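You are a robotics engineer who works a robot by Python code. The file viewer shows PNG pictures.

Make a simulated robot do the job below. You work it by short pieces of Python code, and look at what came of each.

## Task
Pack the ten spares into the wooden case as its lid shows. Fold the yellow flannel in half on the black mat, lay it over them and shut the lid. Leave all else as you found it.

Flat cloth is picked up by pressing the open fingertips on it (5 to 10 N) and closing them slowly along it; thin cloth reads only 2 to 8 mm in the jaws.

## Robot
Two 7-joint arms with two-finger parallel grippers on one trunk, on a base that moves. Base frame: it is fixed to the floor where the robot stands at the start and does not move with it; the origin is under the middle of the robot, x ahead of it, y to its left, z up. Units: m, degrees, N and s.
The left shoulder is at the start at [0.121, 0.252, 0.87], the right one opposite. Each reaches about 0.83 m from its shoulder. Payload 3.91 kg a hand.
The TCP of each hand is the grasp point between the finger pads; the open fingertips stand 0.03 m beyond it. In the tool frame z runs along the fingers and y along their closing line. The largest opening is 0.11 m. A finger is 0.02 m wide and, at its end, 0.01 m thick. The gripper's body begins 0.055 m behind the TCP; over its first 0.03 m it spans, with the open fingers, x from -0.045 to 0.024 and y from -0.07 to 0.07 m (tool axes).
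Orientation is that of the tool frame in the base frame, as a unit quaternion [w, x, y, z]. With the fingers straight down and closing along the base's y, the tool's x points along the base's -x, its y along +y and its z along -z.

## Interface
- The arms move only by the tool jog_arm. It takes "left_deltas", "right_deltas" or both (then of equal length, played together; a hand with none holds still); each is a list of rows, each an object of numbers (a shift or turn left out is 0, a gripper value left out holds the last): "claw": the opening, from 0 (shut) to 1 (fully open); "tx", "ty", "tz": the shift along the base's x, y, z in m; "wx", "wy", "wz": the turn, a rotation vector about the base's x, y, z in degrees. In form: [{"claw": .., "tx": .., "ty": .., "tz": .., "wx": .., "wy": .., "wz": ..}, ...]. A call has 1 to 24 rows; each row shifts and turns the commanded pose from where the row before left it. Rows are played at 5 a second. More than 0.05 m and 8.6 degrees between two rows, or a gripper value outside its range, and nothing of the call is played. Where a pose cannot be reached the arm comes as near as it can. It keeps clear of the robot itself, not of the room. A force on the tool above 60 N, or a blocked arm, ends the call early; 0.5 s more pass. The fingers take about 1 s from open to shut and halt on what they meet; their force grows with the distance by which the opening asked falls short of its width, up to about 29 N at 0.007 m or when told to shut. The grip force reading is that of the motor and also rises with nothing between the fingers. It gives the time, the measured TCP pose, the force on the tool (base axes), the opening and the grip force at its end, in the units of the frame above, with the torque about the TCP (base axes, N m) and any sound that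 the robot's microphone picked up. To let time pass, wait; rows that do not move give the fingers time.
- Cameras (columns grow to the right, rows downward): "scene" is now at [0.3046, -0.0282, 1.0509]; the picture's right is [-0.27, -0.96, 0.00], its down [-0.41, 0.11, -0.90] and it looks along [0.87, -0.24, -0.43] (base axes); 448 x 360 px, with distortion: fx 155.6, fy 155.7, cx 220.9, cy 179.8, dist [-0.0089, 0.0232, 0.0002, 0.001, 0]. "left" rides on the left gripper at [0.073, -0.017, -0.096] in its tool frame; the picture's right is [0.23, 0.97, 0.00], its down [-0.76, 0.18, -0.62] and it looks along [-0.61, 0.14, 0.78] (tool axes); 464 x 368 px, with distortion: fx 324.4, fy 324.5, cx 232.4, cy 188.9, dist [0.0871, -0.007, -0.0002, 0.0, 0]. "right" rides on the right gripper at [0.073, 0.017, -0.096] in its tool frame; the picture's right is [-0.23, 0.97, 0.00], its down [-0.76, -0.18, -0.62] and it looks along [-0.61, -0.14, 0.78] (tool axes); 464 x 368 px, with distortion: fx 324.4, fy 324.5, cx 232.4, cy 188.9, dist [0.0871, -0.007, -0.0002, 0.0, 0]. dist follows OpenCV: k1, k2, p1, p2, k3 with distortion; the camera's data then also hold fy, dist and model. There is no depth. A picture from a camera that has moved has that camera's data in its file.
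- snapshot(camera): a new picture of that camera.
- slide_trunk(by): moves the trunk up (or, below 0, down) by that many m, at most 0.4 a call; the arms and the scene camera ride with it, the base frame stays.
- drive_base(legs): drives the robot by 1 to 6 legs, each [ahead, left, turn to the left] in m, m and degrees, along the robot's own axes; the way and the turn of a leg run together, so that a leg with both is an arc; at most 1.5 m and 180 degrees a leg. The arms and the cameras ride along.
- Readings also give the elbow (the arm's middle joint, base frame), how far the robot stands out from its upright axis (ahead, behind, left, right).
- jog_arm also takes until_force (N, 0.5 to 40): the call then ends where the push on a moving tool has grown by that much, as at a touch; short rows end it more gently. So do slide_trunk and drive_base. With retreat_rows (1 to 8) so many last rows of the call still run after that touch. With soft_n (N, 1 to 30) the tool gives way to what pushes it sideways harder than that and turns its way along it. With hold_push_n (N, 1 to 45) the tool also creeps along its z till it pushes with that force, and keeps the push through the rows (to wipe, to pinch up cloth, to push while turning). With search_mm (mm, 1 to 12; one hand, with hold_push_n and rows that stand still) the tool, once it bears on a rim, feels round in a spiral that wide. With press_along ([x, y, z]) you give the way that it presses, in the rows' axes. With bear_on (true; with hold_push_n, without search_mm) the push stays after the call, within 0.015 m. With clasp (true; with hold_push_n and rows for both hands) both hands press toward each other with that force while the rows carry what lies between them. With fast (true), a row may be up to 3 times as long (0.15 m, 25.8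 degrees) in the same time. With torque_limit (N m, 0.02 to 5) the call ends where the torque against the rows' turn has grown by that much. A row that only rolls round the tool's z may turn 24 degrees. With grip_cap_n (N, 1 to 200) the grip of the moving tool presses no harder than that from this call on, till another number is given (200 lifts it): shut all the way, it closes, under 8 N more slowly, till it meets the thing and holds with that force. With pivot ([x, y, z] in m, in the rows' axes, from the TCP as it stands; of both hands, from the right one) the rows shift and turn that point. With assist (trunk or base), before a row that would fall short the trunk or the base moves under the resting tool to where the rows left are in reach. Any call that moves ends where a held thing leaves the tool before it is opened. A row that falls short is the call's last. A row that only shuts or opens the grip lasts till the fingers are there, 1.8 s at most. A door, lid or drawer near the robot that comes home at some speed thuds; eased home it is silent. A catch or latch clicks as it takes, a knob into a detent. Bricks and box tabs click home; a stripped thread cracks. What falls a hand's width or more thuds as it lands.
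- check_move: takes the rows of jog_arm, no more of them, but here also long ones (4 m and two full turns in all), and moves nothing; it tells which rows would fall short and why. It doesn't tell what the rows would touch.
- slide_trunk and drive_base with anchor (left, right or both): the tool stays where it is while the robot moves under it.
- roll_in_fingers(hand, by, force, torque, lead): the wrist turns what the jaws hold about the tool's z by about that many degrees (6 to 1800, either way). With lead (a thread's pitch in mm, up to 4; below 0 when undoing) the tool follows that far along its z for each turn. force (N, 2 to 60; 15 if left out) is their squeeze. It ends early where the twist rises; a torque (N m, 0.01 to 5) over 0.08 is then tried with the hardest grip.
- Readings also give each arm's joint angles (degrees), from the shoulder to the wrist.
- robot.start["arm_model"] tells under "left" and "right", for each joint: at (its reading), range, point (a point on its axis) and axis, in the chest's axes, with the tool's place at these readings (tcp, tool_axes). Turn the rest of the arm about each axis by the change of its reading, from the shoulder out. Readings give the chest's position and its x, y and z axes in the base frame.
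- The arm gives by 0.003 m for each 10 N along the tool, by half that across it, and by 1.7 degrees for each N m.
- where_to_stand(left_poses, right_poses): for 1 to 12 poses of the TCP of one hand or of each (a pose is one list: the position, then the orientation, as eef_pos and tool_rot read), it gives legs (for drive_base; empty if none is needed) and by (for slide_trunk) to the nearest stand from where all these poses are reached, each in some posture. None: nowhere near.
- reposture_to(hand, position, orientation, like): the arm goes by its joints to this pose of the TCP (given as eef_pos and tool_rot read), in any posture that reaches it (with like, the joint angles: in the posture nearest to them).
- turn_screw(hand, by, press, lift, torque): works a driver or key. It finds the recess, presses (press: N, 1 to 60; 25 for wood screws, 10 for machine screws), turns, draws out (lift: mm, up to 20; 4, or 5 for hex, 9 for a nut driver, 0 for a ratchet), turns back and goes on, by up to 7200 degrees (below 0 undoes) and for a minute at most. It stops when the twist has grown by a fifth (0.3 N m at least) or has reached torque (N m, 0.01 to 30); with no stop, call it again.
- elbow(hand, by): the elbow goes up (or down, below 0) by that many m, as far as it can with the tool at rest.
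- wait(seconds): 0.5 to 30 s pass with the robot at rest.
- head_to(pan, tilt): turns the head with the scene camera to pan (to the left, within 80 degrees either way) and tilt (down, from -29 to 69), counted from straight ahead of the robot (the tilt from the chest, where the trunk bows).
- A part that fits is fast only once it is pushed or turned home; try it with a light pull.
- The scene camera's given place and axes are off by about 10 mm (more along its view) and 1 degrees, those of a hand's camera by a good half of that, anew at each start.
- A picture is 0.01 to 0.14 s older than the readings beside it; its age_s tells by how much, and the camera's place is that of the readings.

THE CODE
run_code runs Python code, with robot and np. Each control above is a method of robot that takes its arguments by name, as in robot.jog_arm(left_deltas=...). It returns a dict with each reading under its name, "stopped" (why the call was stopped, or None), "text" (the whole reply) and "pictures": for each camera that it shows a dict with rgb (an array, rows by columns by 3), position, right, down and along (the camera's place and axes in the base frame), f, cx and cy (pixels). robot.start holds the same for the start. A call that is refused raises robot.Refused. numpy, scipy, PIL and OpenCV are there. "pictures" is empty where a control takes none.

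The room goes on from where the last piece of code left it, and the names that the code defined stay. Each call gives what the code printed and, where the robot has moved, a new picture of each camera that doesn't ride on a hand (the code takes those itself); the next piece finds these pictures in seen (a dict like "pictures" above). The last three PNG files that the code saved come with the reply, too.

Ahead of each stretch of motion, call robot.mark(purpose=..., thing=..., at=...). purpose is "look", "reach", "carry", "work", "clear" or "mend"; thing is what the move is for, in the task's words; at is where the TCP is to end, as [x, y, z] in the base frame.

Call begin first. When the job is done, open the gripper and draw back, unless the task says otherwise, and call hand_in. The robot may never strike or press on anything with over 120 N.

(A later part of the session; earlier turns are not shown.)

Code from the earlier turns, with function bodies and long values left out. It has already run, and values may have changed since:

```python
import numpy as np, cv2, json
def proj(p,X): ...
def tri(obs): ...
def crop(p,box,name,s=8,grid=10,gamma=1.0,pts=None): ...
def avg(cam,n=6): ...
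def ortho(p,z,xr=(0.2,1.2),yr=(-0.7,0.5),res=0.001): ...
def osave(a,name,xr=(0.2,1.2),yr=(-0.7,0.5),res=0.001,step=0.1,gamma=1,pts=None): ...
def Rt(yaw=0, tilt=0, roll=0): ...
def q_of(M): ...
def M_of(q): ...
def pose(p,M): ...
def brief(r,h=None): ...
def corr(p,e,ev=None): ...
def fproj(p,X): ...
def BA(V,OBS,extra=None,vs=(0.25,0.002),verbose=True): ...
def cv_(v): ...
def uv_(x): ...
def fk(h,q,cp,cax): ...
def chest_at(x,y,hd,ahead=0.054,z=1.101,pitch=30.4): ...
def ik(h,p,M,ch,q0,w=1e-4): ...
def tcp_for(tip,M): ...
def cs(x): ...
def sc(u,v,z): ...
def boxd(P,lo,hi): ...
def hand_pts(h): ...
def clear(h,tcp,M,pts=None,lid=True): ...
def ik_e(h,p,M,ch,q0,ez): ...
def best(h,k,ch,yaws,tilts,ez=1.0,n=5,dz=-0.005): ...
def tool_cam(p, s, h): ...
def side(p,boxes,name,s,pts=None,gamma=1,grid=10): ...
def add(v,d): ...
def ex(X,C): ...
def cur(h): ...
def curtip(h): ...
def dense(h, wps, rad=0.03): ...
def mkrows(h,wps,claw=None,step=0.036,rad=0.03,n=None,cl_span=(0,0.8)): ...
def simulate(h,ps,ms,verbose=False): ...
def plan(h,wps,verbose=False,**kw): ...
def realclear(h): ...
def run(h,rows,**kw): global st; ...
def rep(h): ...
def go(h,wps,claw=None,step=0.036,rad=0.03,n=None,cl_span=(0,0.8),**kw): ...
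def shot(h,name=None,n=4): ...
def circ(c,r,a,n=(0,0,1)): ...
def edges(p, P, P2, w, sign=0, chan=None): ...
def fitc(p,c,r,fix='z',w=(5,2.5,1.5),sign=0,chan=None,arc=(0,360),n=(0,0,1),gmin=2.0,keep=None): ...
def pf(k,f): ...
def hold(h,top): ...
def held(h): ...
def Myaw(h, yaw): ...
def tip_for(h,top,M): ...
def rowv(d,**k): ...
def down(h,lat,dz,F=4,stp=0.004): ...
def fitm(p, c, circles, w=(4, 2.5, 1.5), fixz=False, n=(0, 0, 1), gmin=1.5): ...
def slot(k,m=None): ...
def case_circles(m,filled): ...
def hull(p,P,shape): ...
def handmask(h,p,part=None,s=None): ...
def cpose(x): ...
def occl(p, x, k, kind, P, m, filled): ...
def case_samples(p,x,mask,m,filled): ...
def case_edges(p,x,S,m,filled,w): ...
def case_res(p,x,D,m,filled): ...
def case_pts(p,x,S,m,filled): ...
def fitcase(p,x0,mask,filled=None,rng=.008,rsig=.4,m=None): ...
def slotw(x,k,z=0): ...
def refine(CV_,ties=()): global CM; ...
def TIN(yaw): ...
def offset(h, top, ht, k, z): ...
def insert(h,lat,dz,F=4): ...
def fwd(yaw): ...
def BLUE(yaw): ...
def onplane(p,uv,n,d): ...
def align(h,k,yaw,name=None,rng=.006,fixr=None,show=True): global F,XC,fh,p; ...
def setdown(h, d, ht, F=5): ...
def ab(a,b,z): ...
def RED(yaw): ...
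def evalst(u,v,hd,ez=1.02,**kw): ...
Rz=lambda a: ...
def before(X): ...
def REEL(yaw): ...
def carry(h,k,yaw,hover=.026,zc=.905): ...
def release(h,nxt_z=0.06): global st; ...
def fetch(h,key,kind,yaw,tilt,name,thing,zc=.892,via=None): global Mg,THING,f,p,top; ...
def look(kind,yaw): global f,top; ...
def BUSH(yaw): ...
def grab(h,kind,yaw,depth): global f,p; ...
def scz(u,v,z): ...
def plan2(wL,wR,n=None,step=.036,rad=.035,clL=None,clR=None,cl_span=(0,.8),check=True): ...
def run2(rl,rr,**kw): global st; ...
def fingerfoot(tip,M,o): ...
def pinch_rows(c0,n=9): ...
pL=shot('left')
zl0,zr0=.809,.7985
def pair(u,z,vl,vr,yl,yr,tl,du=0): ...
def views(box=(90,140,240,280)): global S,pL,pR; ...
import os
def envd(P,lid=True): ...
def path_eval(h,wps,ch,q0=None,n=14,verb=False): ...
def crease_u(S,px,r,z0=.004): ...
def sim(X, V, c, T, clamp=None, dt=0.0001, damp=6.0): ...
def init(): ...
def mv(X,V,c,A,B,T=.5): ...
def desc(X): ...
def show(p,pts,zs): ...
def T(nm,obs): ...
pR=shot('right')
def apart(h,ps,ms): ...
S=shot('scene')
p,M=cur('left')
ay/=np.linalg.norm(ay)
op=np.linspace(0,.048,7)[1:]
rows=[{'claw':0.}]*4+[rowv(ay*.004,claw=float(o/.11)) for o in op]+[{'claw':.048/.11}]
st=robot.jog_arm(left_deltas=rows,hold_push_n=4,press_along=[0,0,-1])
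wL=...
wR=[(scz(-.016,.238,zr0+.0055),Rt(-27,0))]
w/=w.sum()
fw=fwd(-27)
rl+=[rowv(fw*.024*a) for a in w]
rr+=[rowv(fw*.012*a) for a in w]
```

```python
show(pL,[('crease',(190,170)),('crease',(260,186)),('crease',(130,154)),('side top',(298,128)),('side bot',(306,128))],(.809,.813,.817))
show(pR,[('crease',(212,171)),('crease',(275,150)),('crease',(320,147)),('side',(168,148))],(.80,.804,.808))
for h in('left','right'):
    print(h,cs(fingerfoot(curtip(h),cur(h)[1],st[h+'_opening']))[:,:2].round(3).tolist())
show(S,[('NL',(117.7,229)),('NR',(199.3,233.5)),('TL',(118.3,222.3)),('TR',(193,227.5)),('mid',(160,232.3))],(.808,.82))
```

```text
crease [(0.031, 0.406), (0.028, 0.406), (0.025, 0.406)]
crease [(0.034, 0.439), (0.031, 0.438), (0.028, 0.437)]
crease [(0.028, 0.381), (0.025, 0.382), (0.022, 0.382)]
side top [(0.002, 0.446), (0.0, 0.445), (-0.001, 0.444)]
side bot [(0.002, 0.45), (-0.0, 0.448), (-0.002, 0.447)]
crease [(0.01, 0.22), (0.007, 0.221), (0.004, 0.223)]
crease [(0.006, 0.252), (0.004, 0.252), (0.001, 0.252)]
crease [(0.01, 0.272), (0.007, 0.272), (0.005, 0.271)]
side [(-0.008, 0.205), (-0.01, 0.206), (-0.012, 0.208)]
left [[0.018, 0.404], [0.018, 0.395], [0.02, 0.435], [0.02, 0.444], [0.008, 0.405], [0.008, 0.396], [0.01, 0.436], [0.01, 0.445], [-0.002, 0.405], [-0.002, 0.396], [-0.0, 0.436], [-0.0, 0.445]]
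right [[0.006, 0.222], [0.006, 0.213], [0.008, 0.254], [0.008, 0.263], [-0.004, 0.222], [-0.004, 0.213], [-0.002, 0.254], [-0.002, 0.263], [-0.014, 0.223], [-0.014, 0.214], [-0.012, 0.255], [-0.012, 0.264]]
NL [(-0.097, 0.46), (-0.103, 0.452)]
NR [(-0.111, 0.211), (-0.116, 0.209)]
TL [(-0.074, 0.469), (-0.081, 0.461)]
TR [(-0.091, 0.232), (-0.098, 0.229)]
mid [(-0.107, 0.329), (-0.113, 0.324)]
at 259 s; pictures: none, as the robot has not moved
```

```python
wL=[(scz(.011,.419,zl0+.04),Rt(-29,0))]
wR=[(scz(-.004,.238,zr0+.04),Rt(-28,0))]
rl,rr=plan2(wL,wR,n=4,clL=.295,clR=.295)
robot.mark(purpose='reach',thing='yellow flannel',at=[float(x) for x in tcp_for(scz(.019,.417,zl0+.005),Rt(-30,0))])
run2(rl,rr)
views((100,150,250,290));crop(S,(105,180,210,255),'c.png',10,10,.7)
crop(pL,(0,0,464,260),'a.png',2,20,1.);crop(pR,(0,0,464,260),'b.png',2,20,1.)
```

```text
left 4 {'hand': ('w1', 0.063, 3), 'upper': ('w1', 0.122, 3), 'fore': ('w1', 0.091, 0), 'fing': ('w1', 0.116, 2)} [116.  36. -88.  82.  87. -89.  35.] [0.624 0.479 1.074]
right 4 {'hand': ('case', 0.03, 0), 'upper': ('case', 0.149, 0), 'fore': ('case', 0.111, 0), 'fing': ('lid', 0.176, 0)} [116.  -0. -90.  65.  87. -88.  75.] [ 0.466 -0.15   1.07 ]
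hands apart 0.042
every row is in reach
t 260.4 stop None tip [0.7836 0.2151 0.8483] F [-0.1, 0.1, -0.4] open 0.031 0.1 q [116.9, 36.1, -88.9, 82.1, 87.5, -89.2, 35.4] elb [0.624, 0.4769, 1.0769] chest [0.2034, 0.1696, 1.1027]
    {'hand': ('w1', 0.063), 'upper': ('w1', 0.122), 'fore': ('w1', 0.091)} {"left joints allow a turn about the tool's z of": [200.0, -130.0], "right joints allow a turn about the tool's z of": [100.0, -240.0]}
t 260.4 stop None tip [0.6953 0.0564 0.8384] F [-0.4, 0.0, -0.5] open 0.0324 0.1 q [116.1, 0.0, -89.8, 65.8, 86.0, -88.4, 75.7] elb [0.4659, -0.1502, 1.0689] chest [0.2034, 0.1696, 1.1027]
    {'hand': ('case', 0.061), 'upper': ('case', 0.161), 'fore': ('case', 0.141)} {"left joints allow a turn about the tool's z of": [200.0, -130.0], "right joints allow a turn about the tool's z of": [100.0, -240.0]}
at 260 s; pictures: scene, c.png, a.png, b.png
```

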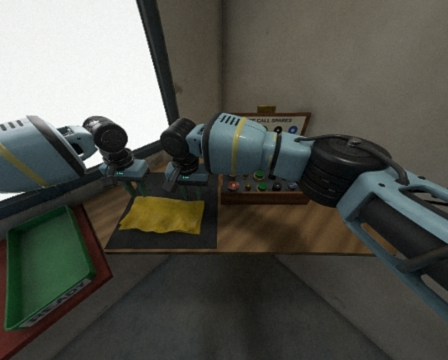

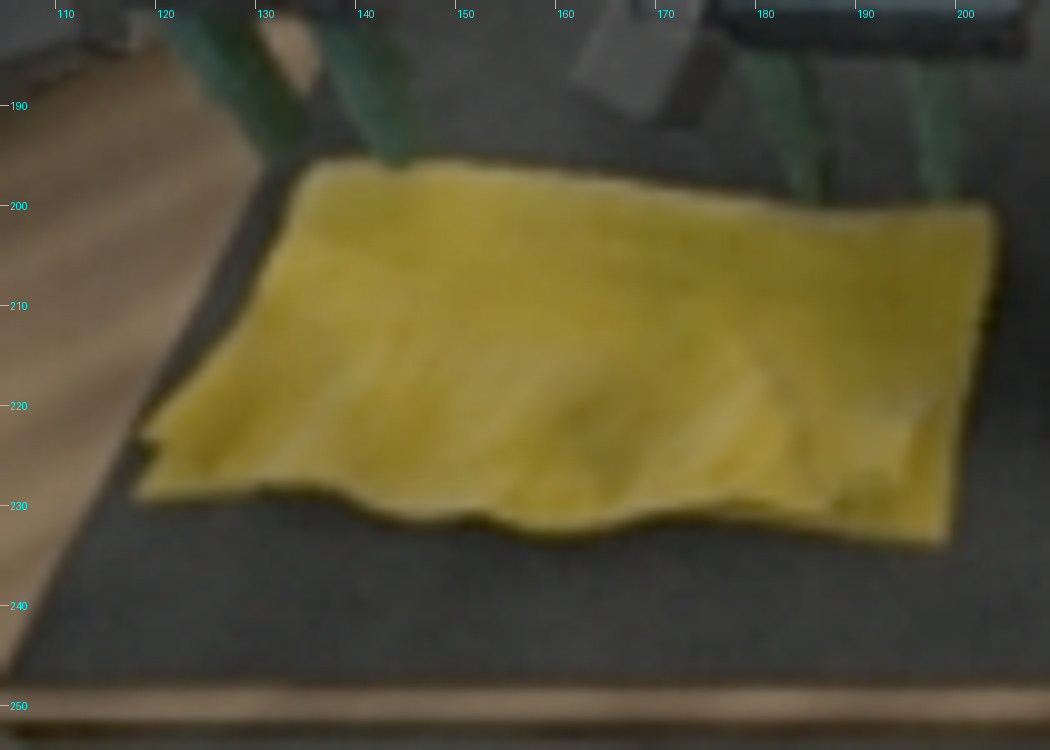

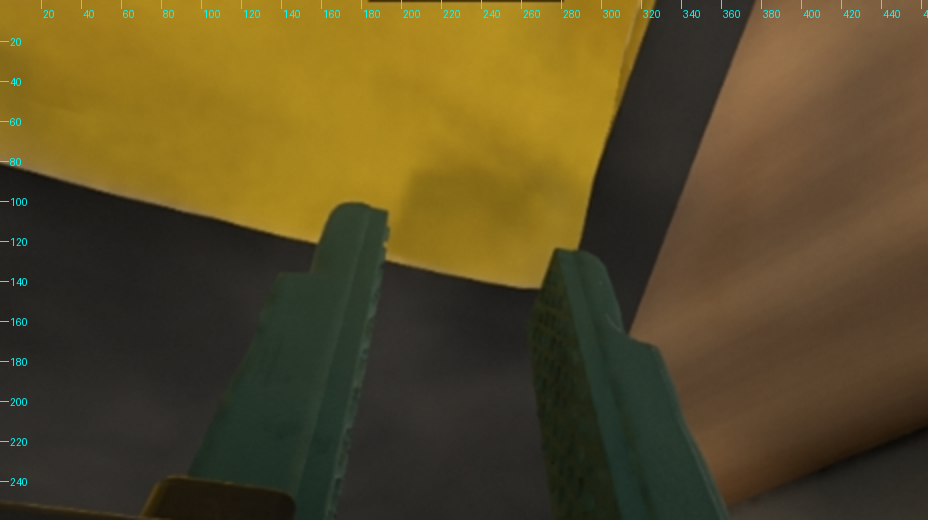

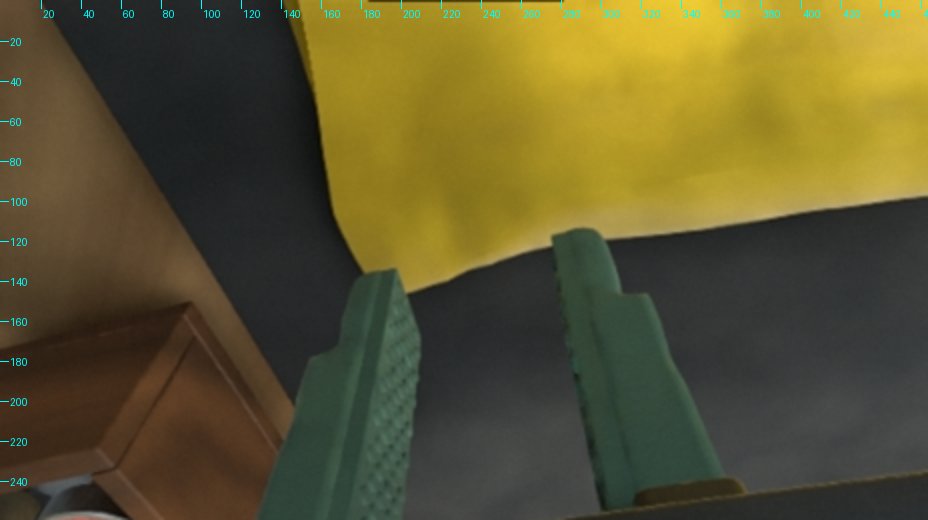

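```python
show(pL,[('crease',(195,131)),('crease',(262,144)),('side',(290,120))],(.815,.82,.825))
show(pR,[('crease',(205,145)),('crease',(275,122)),('crease',(320,117)),('side',(180,134))],(.805,.81,.815))
ch=(np.array(st['chest position']),np.array(st['chest axes']))
for h,v,z0 in(('left',.075,zl0),('right',-.081,zr0)):
    for u,z,tl in((.14,.048,25),(.14,.048,30),(.145,.07,30),(.11,.10,25)):
        M=Rt(-24.4,tl);p=tcp_for(scz(u,v,z0+z),M)
        q,e,pts=ik(h,p,M,ch,np.array([115,20,-90,60,58,-70,60.]))
        print(h,u,z,tl,round(e,4),q.round(0),clear(h,p,M,pts,True))
st=robot.wait(seconds=1.0)
wL=[(scz(.0165,.4175,zl0+.028),Rt(-30,0)),(scz(.017,.417,zl0+.004),Rt(-30,0))]
wR=[(scz(-.005,.2385,zr0+.028),Rt(-27,0)),(scz(-.005,.2385,zr0+.004),Rt(-27,0))]
rl,rr=plan2(wL,wR,n=5,rad=.01,clL=.295,clR=.295)
robot.mark(purpose='reach',thing='yellow flannel',at=[float(x) for x in tcp_for(*wL[-1])])
run2(rl,rr)
views((100,150,250,290));crop(S,(105,180,210,255),'c.png',10,10,.7)
crop(pL,(0,0,464,260),'a.png',2,20,1.);crop(pR,(0,0,464,260),'b.png',2,20,1.)
```

```text
crease [(0.028, 0.404), (0.026, 0.404), (0.023, 0.404)]
crease [(0.031, 0.439), (0.028, 0.438), (0.025, 0.437)]
side [(0.015, 0.45), (0.013, 0.448), (0.011, 0.447)]
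crease [(0.009, 0.214), (0.006, 0.215), (0.004, 0.217)]
crease [(0.006, 0.255), (0.004, 0.255), (0.001, 0.255)]
crease [(0.01, 0.278), (0.008, 0.277), (0.005, 0.276)]
side [(-0.001, 0.203), (-0.004, 0.205), (-0.006, 0.207)]
left 0.14 0.048 25 0.0025 [116. -23. -90.  26.  69. -69.  47.] {'hand': ('lid', 0.04), 'upper': ('tab', 0.184), 'fore': ('lid', 0.099)}
left 0.14 0.048 30 0.0 [115. -19. -89.  37.  60. -69.  55.] {'hand': ('case', 0.04), 'upper': ('tab', 0.175), 'fore': ('lid', 0.113)}
left 0.145 0.07 30 0.0 [117. -20. -87.  34.  62. -70.  52.] {'hand': ('lid', 0.047), 'upper': ('tab', 0.187), 'fore': ('lid', 0.111)}
left 0.11 0.1 25 0.0 [120. -15. -85.  46.  66. -79.  56.] {'hand': ('lid', 0.077), 'upper': ('tray', 0.2), 'fore': ('lid', 0.139)}
right 0.14 0.048 25 0.0 [114.  44. -89.  87.  66. -71.  53.] {'hand': ('lid', 0.038), 'upper': ('w2', 0.086), 'fore': ('w2', 0.086)}
right 0.14 0.048 30 0.0 [114.  46. -90.  92.  60. -68.  58.] {'hand': ('case', 0.029), 'upper': ('w2', 0.084), 'fore': ('w2', 0.084)}
right 0.145 0.07 30 0.0 [115.  46. -89.  91.  62. -70.  56.] {'hand': ('w2', 0.041), 'upper': ('w2', 0.083), 'fore': ('w2', 0.083)}
right 0.11 0.1 25 0.0 [119.  48. -87.  96.  69. -77.  56.] {'hand': ('w2', 0.06), 'upper': ('w2', 0.081), 'fore': ('w2', 0.081)}
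left 5 {'hand': ('w1', 0.06, 2), 'upper': ('w1', 0.123, 0), 'fore': ('w1', 0.088, 2), 'fing': ('w1', 0.113, 2)} [114.  35. -90.  80.  85. -85.  33.] [0.624 0.47  1.06 ]
right 5 {'hand': ('case', 0.029, 5), 'upper': ('case', 0.147, 5), 'fore': ('case', 0.11, 5), 'fing': ('lid', 0.178, 0)} [113.  -1. -92.  64.  84. -85.  74.] [ 0.465 -0.147  1.05 ]
hands apart 0.04
every row is in reach
t 262.7 stop None tip [0.7892 0.2108 0.8148] F [1.1, 0.8, 4.2] open 0.031 0.1 q [113.7, 35.1, -89.3, 80.0, 85.2, -85.6, 33.0] elb [0.624, 0.4721, 1.0587] chest [0.203, 0.1694, 1.1019]
    {'hand': ('w1', 0.06), 'upper': ('w1', 0.125), 'fore': ('w1', 0.088)} {"left joints allow a turn about the tool's z of": [200.0, -140.0], "right joints allow a turn about the tool's z of": [100.0, -240.0]}
t 262.7 stop None tip [0.6945 0.0574 0.8033] F [-0.2, -0.3, 0.2] open 0.0324 0.1 q [114.0, -0.9, -92.9, 64.2, 85.3, -85.1, 74.3] elb [0.4659, -0.145, 1.0541] chest [0.203, 0.1694, 1.1019]
    {'hand': ('case', 0.031), 'upper': ('case', 0.15), 'fore': ('case', 0.112)} {"left joints allow a turn about the tool's z of": [200.0, -140.0], "right joints allow a turn about the tool's z of": [100.0, -240.0]}
at 263 s; pictures: scene, c.png, a.png, b.png
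```

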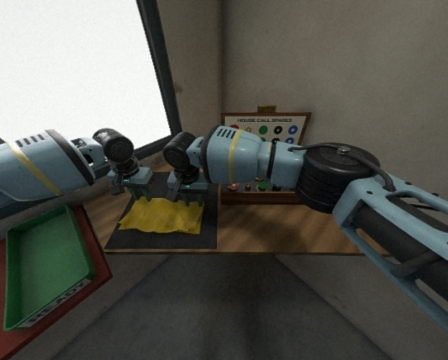

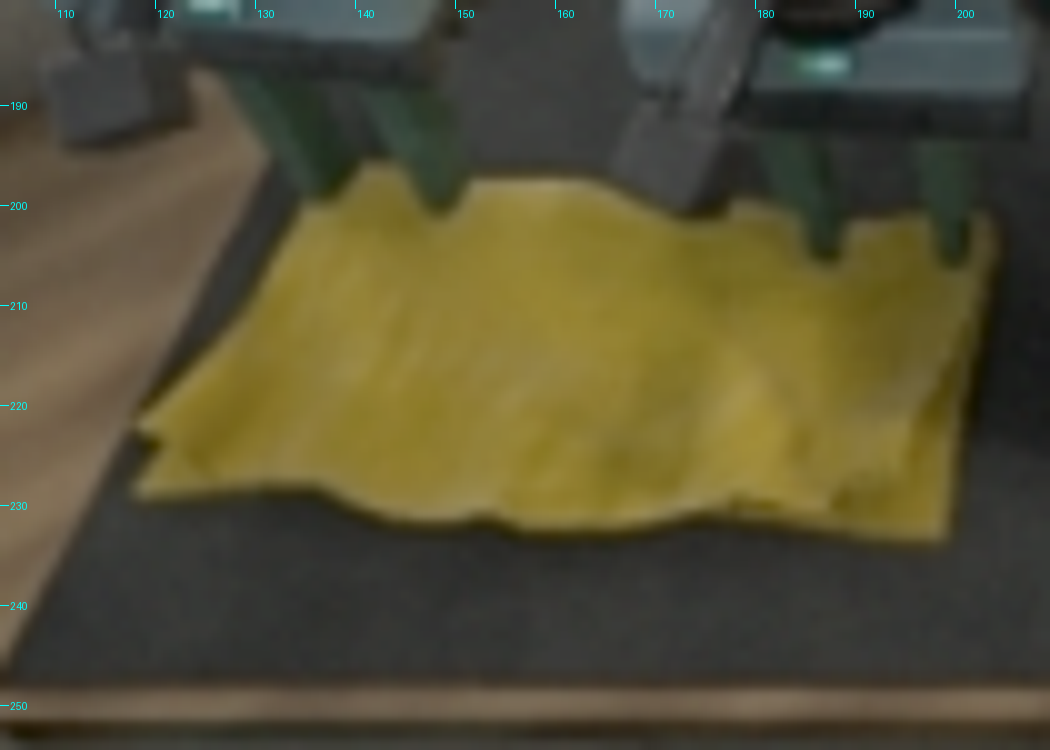

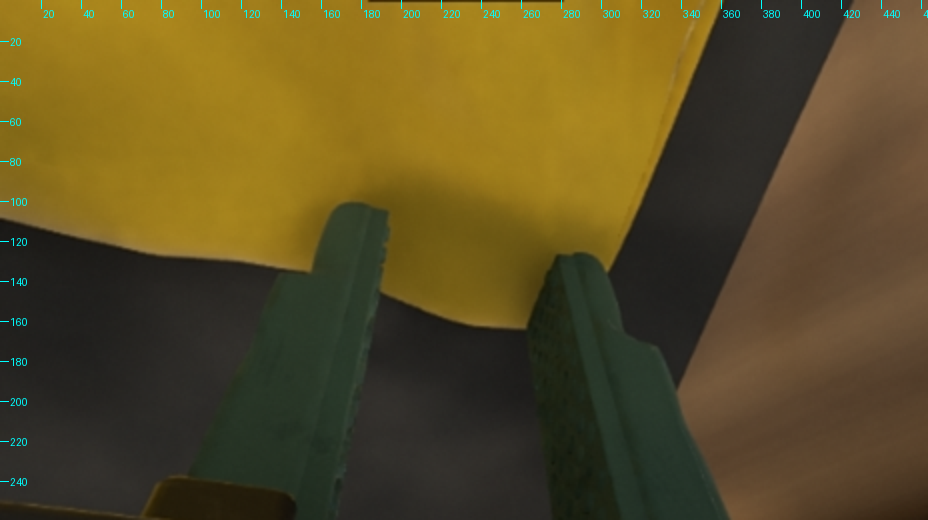

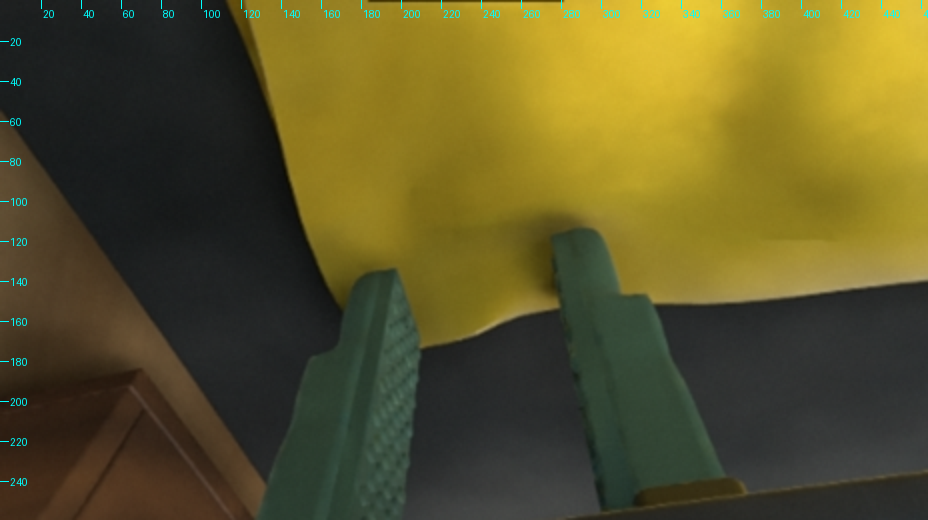

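```python
def hy(h):
    a=cur(h)[1][:,1].copy();a[2]=0;return a/np.linalg.norm(a)
cl=np.linspace(.295,0,9)[1:]
rl=[{'claw':.295}]*4+[rowv(-hy('left')*.0016,claw=float(c)) for c in cl]+[{'claw':0.}]*2
rr=[{'claw':.295}]*4+[rowv(hy('right')*.0016,claw=float(c)) for c in cl]+[{'claw':0.}]*2
robot.mark(purpose='reach',thing='yellow flannel',at=[float(x) for x in cur('left')[0]-hy('left')*.0128])
run2(rl,rr,hold_push_n=6,press_along=[0,0,-1]);print(cs(curtip('left')),cs(curtip('right')))
views((100,150,250,290));crop(S,(105,180,210,255),'c.png',10,10,.7)
crop(pL,(0,0,464,260),'a.png',2,20,1.);crop(pR,(0,0,464,260),'b.png',2,20,1.)
```

```text
t 265.7 stop None tip [0.7824 0.2006 0.8097] F [1.1, 2.6, 4.9] open 0.0 0.5 q [113.1, 33.7, -89.4, 80.1, 84.4, -85.8, 34.9] elb [0.6251, 0.4641, 1.055] chest [0.2024, 0.1694, 1.102]
    {'hand': ('w1', 0.07), 'upper': ('w1', 0.127), 'fore': ('w1', 0.099)} {'left_mean force': [0.99, 3.21, 6.24], 'right_mean force': [-3.63, -3.06, 5.88], "left joints allow a turn about the tool's z of": [200.0, -140.0], "right joints allow a turn about the tool's z of": [100.0, -240.0]}
t 265.7 stop None tip [0.6998 0.0667 0.7997] F [-3.6, -3.3, 6.6] open 0.0029 3.2 q [113.4, -3.5, -92.7, 60.4, 85.0, -85.3, 73.1] elb [0.4677, -0.1299, 1.0512] chest [0.2024, 0.1694, 1.102]
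    {'hand': ('case', 0.036), 'upper': ('case', 0.151), 'fore': ('case', 0.111)} {'left_mean force': [0.99, 3.21, 6.24], 'right_mean force': [-3.63, -3.06, 5.88], "left joints allow a turn about the tool's z of": [200.0, -140.0], "right joints allow a turn about the tool's z of": [100.0, -240.0]}
[[0.0154 0.4052 0.0067]] [[-0.0045  0.2492 -0.0033]]
at 266 s; pictures: scene, c.png, a.png, b.png
```

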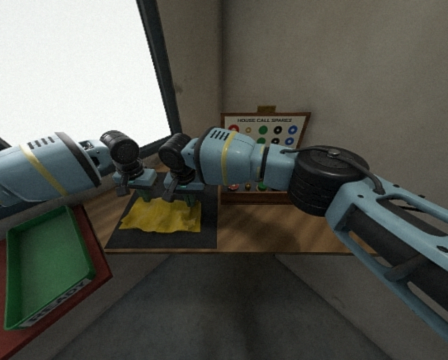

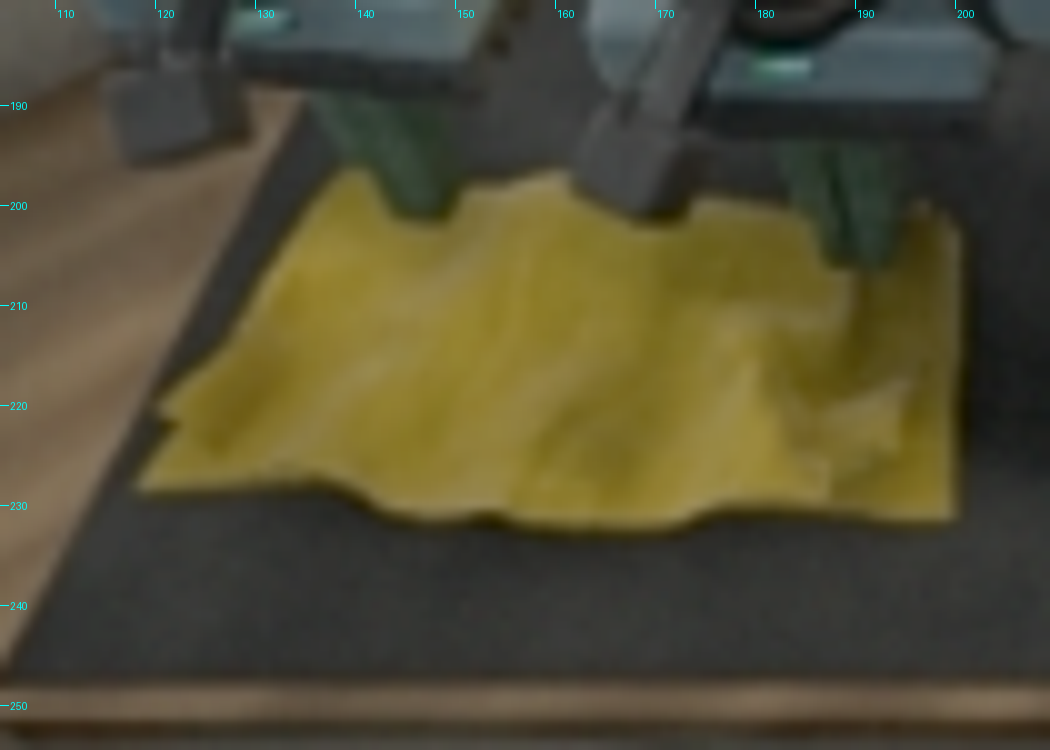

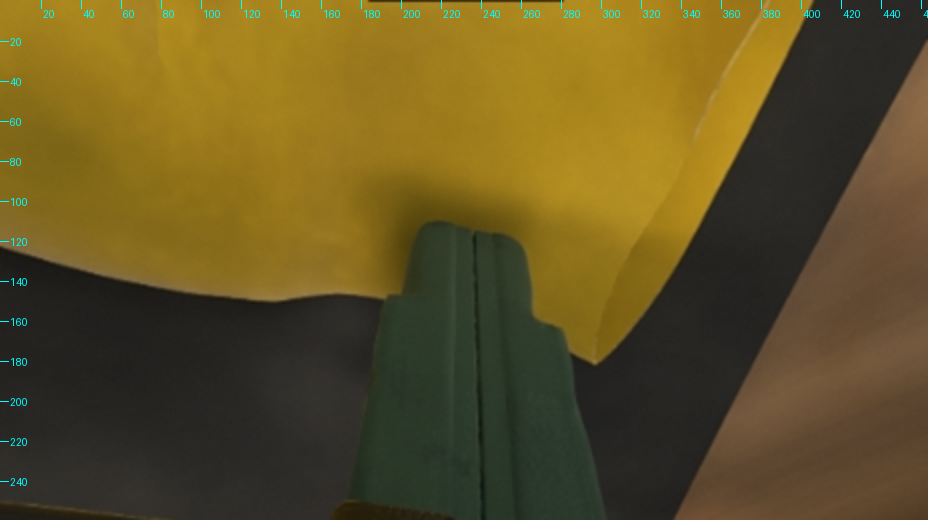

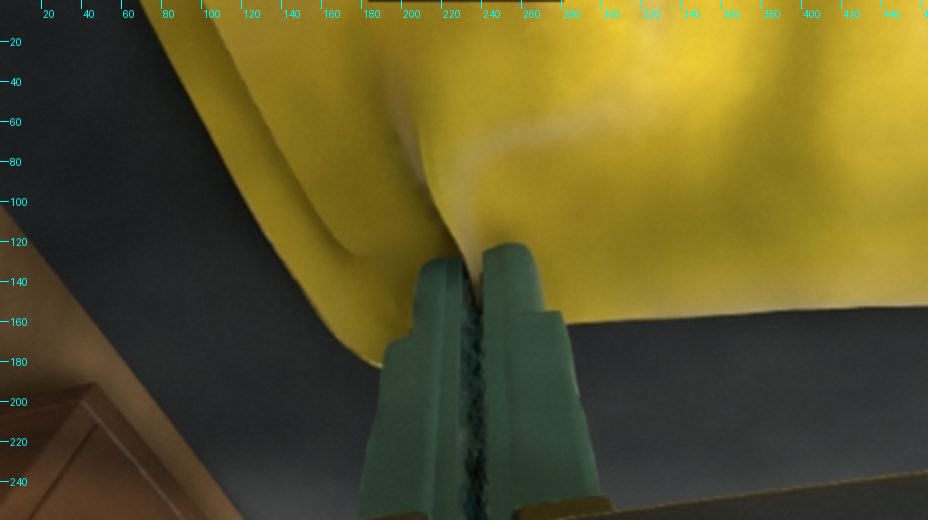

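```python
st=robot.wait(seconds=0.8);rep('left');rep('right')
pR=shot('right');crop(pR,(60,0,410,260),'b.png',3,20,1.)
```

```text
t 266.5 stop None tip [0.7822 0.2003 0.8097] F [0.8, 2.6, 5.0] open 0.0 0.5 q [113.1, 33.7, -89.4, 80.2, 84.4, -85.7, 35.0] elb [0.6251, 0.4641, 1.055] chest [0.2025, 0.1694, 1.102]
    {'hand': ('w1', 0.071), 'upper': ('w1', 0.127), 'fore': ('w1', 0.099)} {'left_mean force': [0.82, 2.65, 4.92], 'right_mean force': [-3.48, -3.21, 6.0]}
t 266.5 stop None tip [0.6999 0.0668 0.7998] F [-3.5, -3.2, 5.9] open 0.0029 3.0 q [113.4, -3.5, -92.7, 60.4, 85.0, -85.3, 73.1] elb [0.4677, -0.1299, 1.0512] chest [0.2025, 0.1694, 1.102]
    {'hand': ('case', 0.036), 'upper': ('case', 0.15), 'fore': ('case', 0.111)} {'left_mean force': [0.82, 2.65, 4.92], 'right_mean force': [-3.48, -3.21, 6.0]}
at 267 s; pictures: scene, b.png
```

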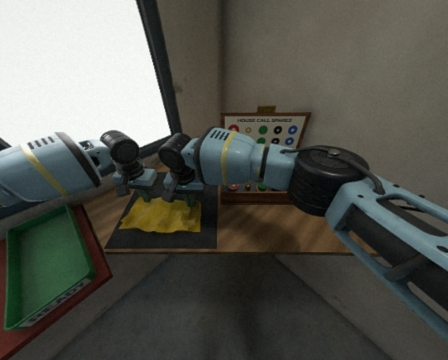

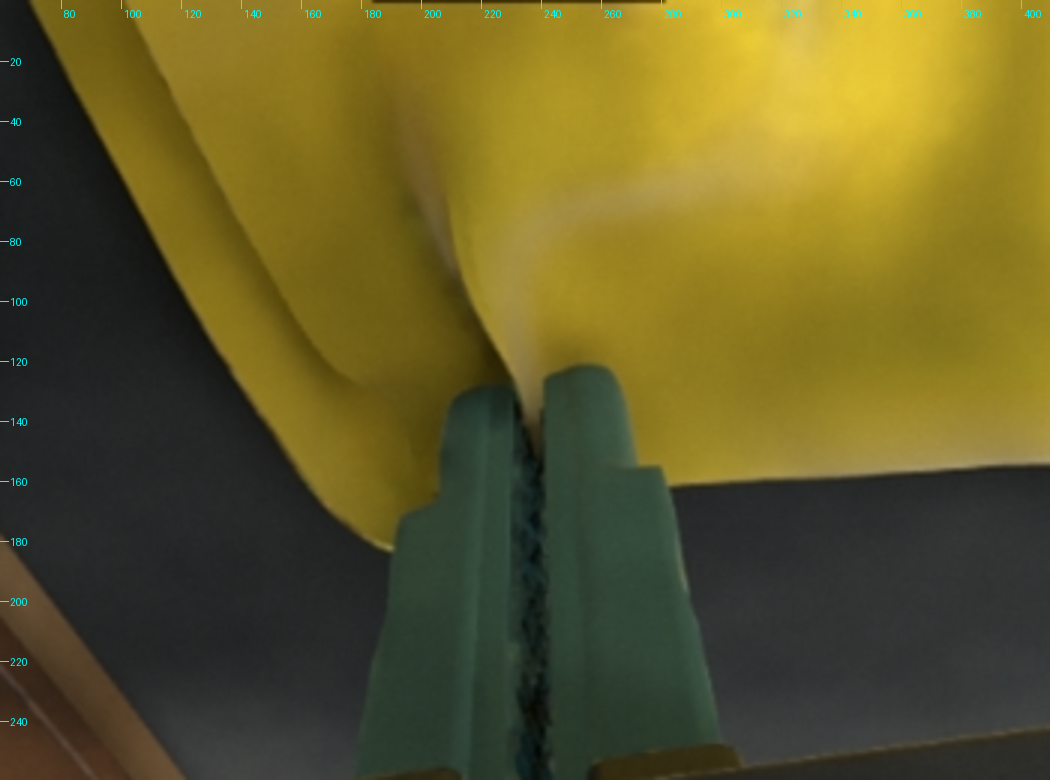

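```python
wL=[(curtip('left')+np.array([0,0,.028]),cur('left')[1]),(scz(.013,.4285,zl0+.03),Rt(-30,0)),(scz(.013,.4285,zl0+.0055),Rt(-30,0))]
rl=plan('left',wL,claw=.48,n=8,rad=.008,cl_span=(.25,.6))
rr=[{'claw':0.}]*2+[{'claw':.075}]*2+[{'claw':0.}]*4
robot.mark(purpose='mend',thing='yellow flannel',at=[float(x) for x in tcp_for(*wL[-1])])
run2(rl,rr);print(cs(curtip('left')),cs(curtip('right')))
views((100,150,250,290));crop(S,(105,180,210,255),'c.png',10,10,.7)
crop(pL,(0,0,464,260),'a.png',2,20,1.);crop(pR,(0,0,464,260),'b.png',2,20,1.)
```

```text
rows 8 {'hand': ('w1', 0.055, 6), 'upper': ('w1', 0.123, 5), 'fore': ('w1', 0.083, 6), 'fing': ('w1', 0.12, 6)} [113.  37. -89.  81.  85. -86.  32.] [0.621 0.48  1.058]
every row is in reach
t 268.4 stop None tip [0.7887 0.2219 0.8114] F [0.1, 0.0, 0.2] open 0.0533 0.1 q [112.4, 36.6, -87.9, 80.8, 84.3, -86.2, 32.4] elb [0.6211, 0.4812, 1.054] chest [0.2029, 0.1694, 1.102]
    {'hand': ('w1', 0.056), 'upper': ('w1', 0.124), 'fore': ('w1', 0.084)} {"left joints allow a turn about the tool's z of": [200.0, -140.0], "right joints allow a turn about the tool's z of": [100.0, -240.0]}
t 268.4 stop None tip [0.7004 0.0678 0.8002] F [-1.9, -1.4, 5.8] open 0.0022 20.5 q [113.4, -3.4, -92.6, 60.5, 85.0, -85.1, 73.2] elb [0.468, -0.1311, 1.0509] chest [0.2029, 0.1694, 1.102]
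    {'hand': ('case', 0.036), 'upper': ('case', 0.15), 'fore': ('case', 0.111)} {"left joints allow a turn about the tool's z of": [200.0, -140.0], "right joints allow a turn about the tool's z of": [100.0, -240.0]}
[[0.0123 0.4272 0.0084]] [[-0.0045  0.2504 -0.0028]]
at 268 s; pictures: scene, c.png, a.png, b.png
```

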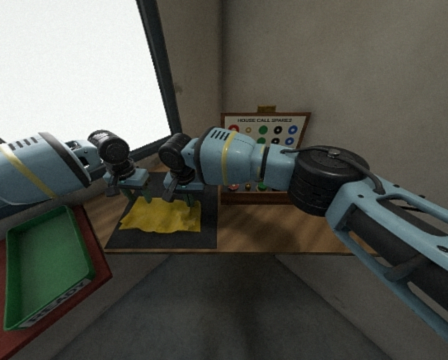

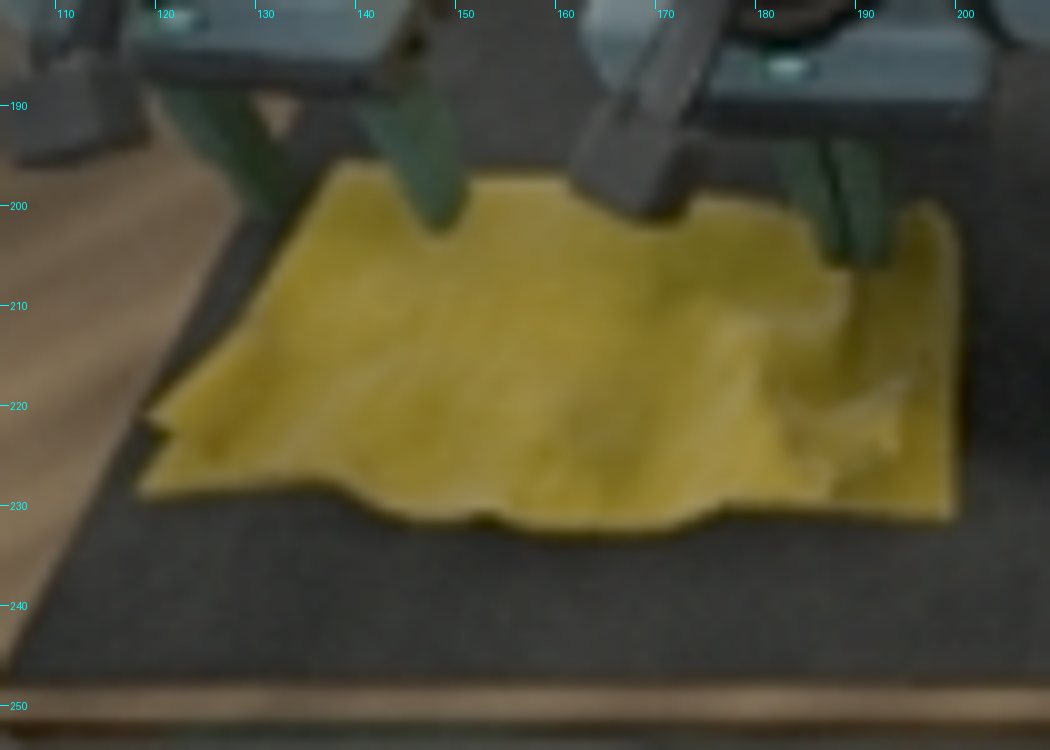

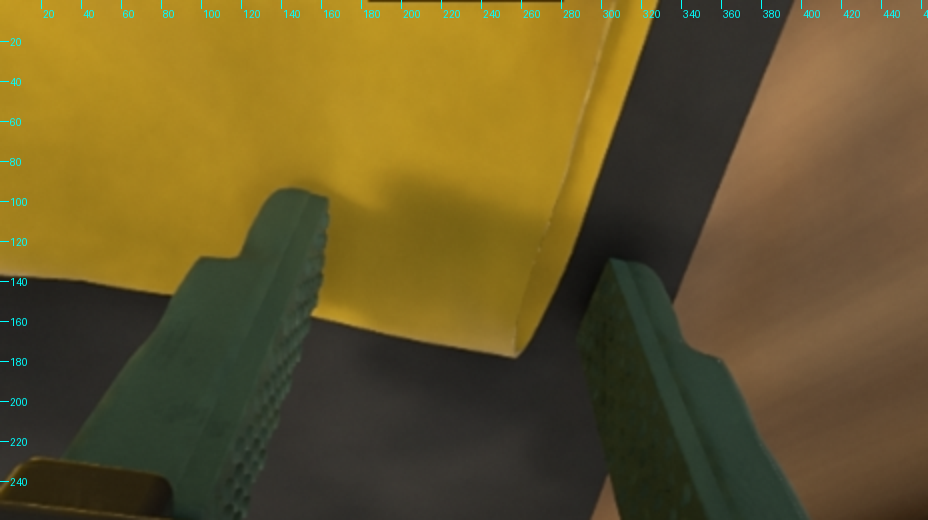

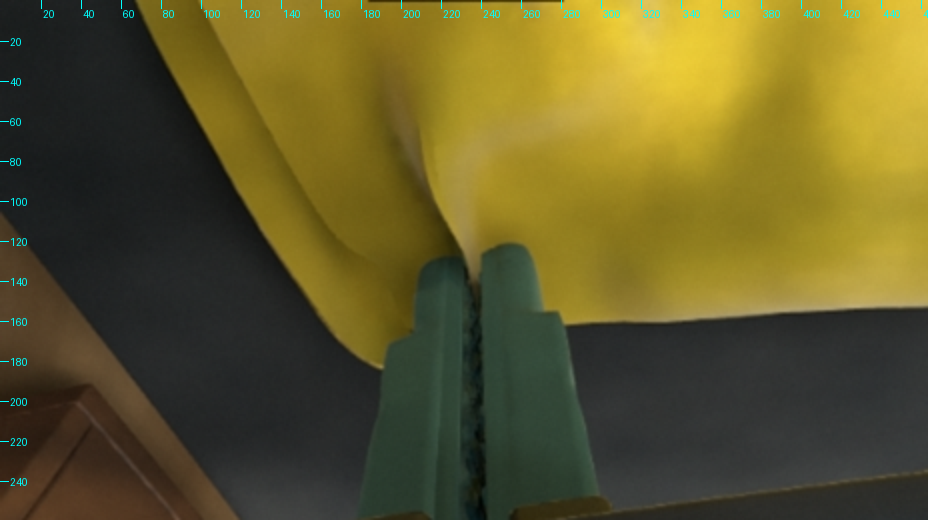

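```python
fw=fwd(-30);up=np.array([0,0,1.])
rows=[rowv(up*.012),rowv(fw*.0075+up*.004),rowv(-up*.010),rowv(-up*.0055)]
robot.mark(purpose='mend',thing='yellow flannel',at=[float(x) for x in cur('left')[0]+fw*.0075-hy('left')*.024])
st=robot.jog_arm(left_deltas=rows);rep('left')
pL=shot('left');crop(pL,(0,0,464,260),'d.png',2,20,1.)
ops=[.047,.041,.035,.029,.023,.017,.011]
rows=[{'claw':.48}]*3+[rowv(-hy('left')*.003,claw=o/.11) for o in ops]+[rowv(-hy('left')*.003,claw=0.)]+[{'claw':0.}]*2
st=robot.jog_arm(left_deltas=rows,hold_push_n=4,press_along=[0,0,-1]);rep('left');rep('right');print(cs(curtip('left')))
views((100,150,250,290));crop(S,(105,180,210,255),'c.png',10,10,.7)
crop(pL,(0,0,464,260),'a.png',2,20,1.);os.remove('b.png')
```

```text
t 269.7 stop None tip [0.7964 0.2185 0.8121] F [-0.2, 0.4, 0.0] open 0.0533 0.0 q [112.9, 35.3, -88.7, 78.2, 84.9, -85.7, 31.2] elb [0.6228, 0.4731, 1.0569] chest [0.2029, 0.1693, 1.103]
    {'hand': ('w1', 0.05), 'upper': ('w1', 0.125), 'fore': ('w1', 0.078)} {"left joints allow a turn about the tool's z of": [200.0, -140.0]}
t 272.4 stop None tip [0.7848 0.199  0.8098] F [2.0, 1.9, 3.6] open 0.0036 7.6 q [112.4, 33.5, -88.4, 79.5, 83.9, -85.8, 34.5] elb [0.6249, 0.4631, 1.0529] chest [0.2028, 0.1695, 1.103]
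    {'hand': ('w1', 0.068), 'upper': ('w1', 0.127), 'fore': ('w1', 0.096)} {'left_mean force': [1.88, 1.88, 3.55], 'right_mean force': [-1.78, -1.37, 5.63], "left joints allow a turn about the tool's z of": [200.0, -140.0]}
t 272.4 stop None tip [0.7003 0.0677 0.8002] F [-1.8, -1.3, 5.7] open 0.0022 20.7 q [113.3, -3.4, -92.6, 60.4, 84.9, -85.0, 73.1] elb [0.468, -0.1311, 1.0509] chest [0.2028, 0.1695, 1.103]
    {'hand': ('case', 0.037), 'upper': ('case', 0.151), 'fore': ('case', 0.112)} {'left_mean force': [1.88, 1.88, 3.55], 'right_mean force': [-1.78, -1.37, 5.63], "left joints allow a turn about the tool's z of": [200.0, -140.0]}
[[0.0182 0.4048 0.0068]]
at 272 s; pictures: scene, d.png, c.png, a.png
```

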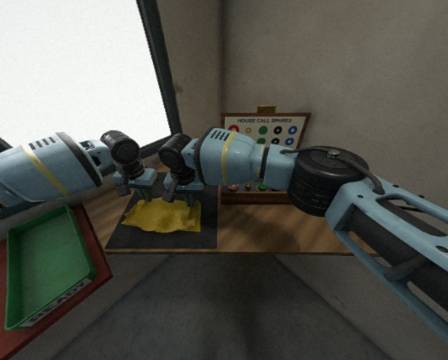

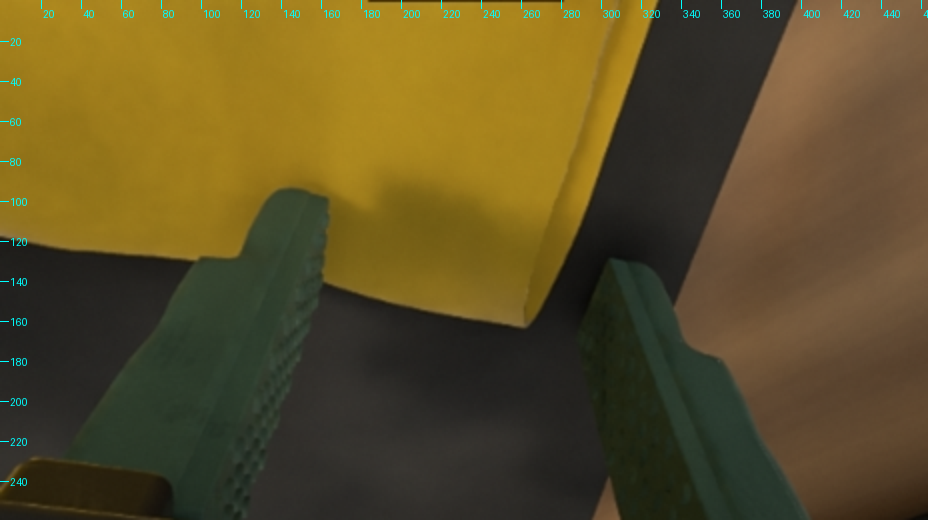

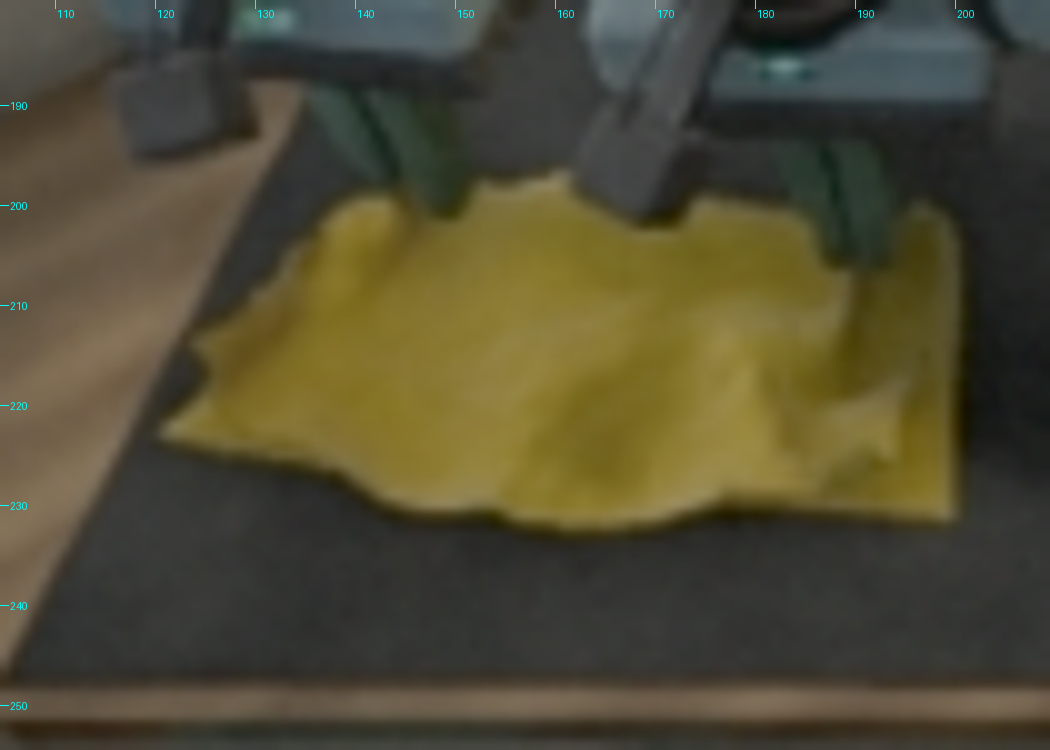

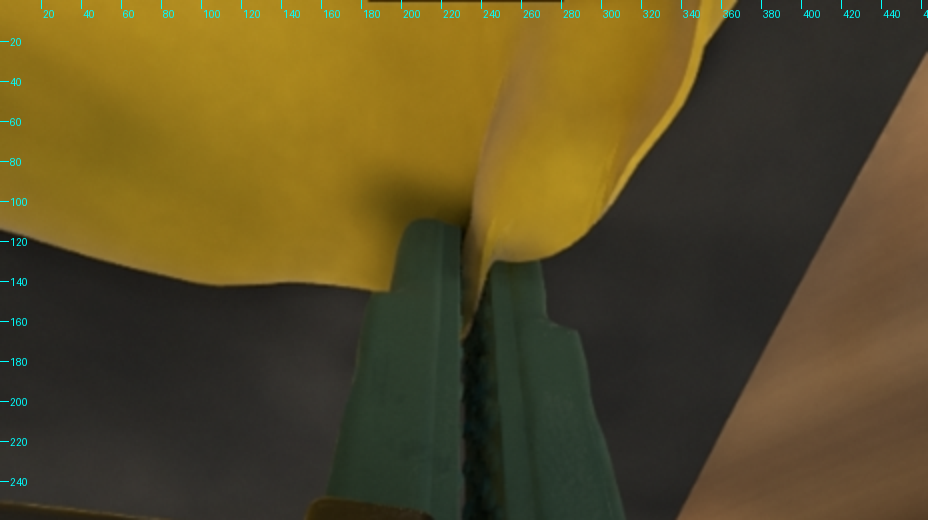

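```python
def two(u,v,z,tl,rot=0,du=.005,half=.076):
    # midpoint (u,v), height z over the table, rot: turn still to make (deg)
    c,s=np.cos(np.radians(rot)),np.sin(np.radians(rot));d=np.array([du*c+half*s,-du*s+half*c])
    return (scz(u+d[0],v+d[1],.803+z),Rt(-25-rot,tl)),(scz(u-d[0],v-d[1],.7935+z),Rt(-24-rot*.7,tl))
W=[two(.008,.3275,.035,2,4.5,half=.077),two(-.005,.315,.12,8,3),two(-.035,.22,.158,12,1),two(-.045,.04,.158,14),two(-.035,-.003,.150,15)]
wL=[w[0] for w in W];wR=[w[1] for w in W]
rl,rr=plan2(wL,wR,n=20,rad=.04)
for r in rl+rr:r['claw']=0.
pl=cur('left')[0]+np.cumsum([[r['tx'],r['ty'],r['tz']] for r in rl],0);pr=cur('right')[0]+np.cumsum([[r['tx'],r['ty'],r['tz']] for r in rr],0)
print(np.linalg.norm(cur('left')[0]-cur('right')[0]),np.linalg.norm(pl-pr,axis=1).round(4))
```

```text
left 20 {'hand': ('w1', 0.068, 0), 'upper': ('w1', 0.122, 4), 'fore': ('w1', 0.096, 0), 'fing': ('w1', 0.131, 0)} [127.  -5. -85.  79.  81. -92.  77.] [0.59  0.246 1.134]
right 20 {'hand': ('case', 0.037, 0), 'upper': ('w2', 0.079, 18), 'fore': ('w2', 0.079, 18), 'fing': ('lid', 0.188, 0)} [127.  58. -86. 122.  84. -91.  69.] [ 0.246 -0.392  1.117]
hands apart 0.018
every row is in reach
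0.15624368787250248 [0.1556 0.1546 0.154  0.1535 0.1533 0.1526 0.1526 0.1528 0.1539 0.1541 0.1541 0.1541 0.153  0.153  0.1529 0.1529 0.1528 0.1528 0.1528 0.1528]
at 272 s; pictures: scene
```

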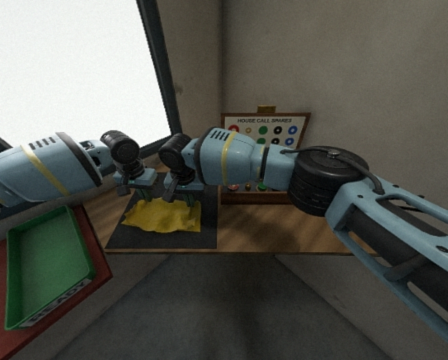

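```python
W=[two(.009,.3275,.035,2,4.5,half=.077),two(.005,.318,.105,7,3),two(-.008,.30,.145,10,2)]
wL=[w[0] for w in W];wR=[w[1] for w in W]
rl,rr=plan2(wL,wR,n=10,rad=.03)
for r in rl+rr:r['claw']=0.
robot.mark(purpose='carry',thing='yellow flannel',at=[float(x) for x in tcp_for(*two(.136,-.003,.056,30)[0])])
run2(rl,rr)
views((100,150,250,290));crop(S,(105,150,225,245),'c.png',9,10,.7)
crop(pL,(0,0,464,260),'a.png',2,20,1.);crop(pR,(0,0,464,260),'b.png',2,20,1.)
```

```text
left 10 {'hand': ('w1', 0.068, 0), 'upper': ('w1', 0.122, 6), 'fore': ('w1', 0.096, 0), 'fing': ('w1', 0.131, 0)} [124.  37. -83.  95.  86. -93.  49.] [0.621 0.485 1.114]
right 10 {'hand': ('case', 0.037, 0), 'upper': ('case', 0.151, 0), 'fore': ('case', 0.112, 0), 'fing': ('lid', 0.185, 4)} [127.   5. -88.  81.  86. -93.  83.] [ 0.456 -0.178  1.131]
hands apart 0.018
every row is in reach
t 275.0 stop None tip [0.7549 0.179  0.9456] F [-0.3, 0.1, -0.6] open 0.0036 7.9 q [123.5, 37.2, -82.1, 95.1, 86.0, -93.0, 48.3] elb [0.6229, 0.484, 1.11] chest [0.2036, 0.1693, 1.1013]
    {'hand': ('w1', 0.114), 'upper': ('w1', 0.122), 'fore': ('w1', 0.122)} {"left joints allow a turn about the tool's z of": [220.0, -120.0], "right joints allow a turn about the tool's z of": [90.0, -250.0]}
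t 275.0 stop None tip [0.6794 0.049  0.9354] F [-0.3, -0.3, -0.7] open 0.0022 20.1 q [126.3, 4.9, -87.2, 80.4, 85.6, -93.0, 82.3] elb [0.4572, -0.178, 1.127] chest [0.2036, 0.1693, 1.1013]
    {'hand': ('case', 0.159), 'upper': ('w2', 0.204), 'fore': ('w2', 0.204)} {"left joints allow a turn about the tool's z of": [220.0, -120.0], "right joints allow a turn about the tool's z of": [90.0, -250.0]}
at 275 s; pictures: scene, c.png, a.png, b.png
```

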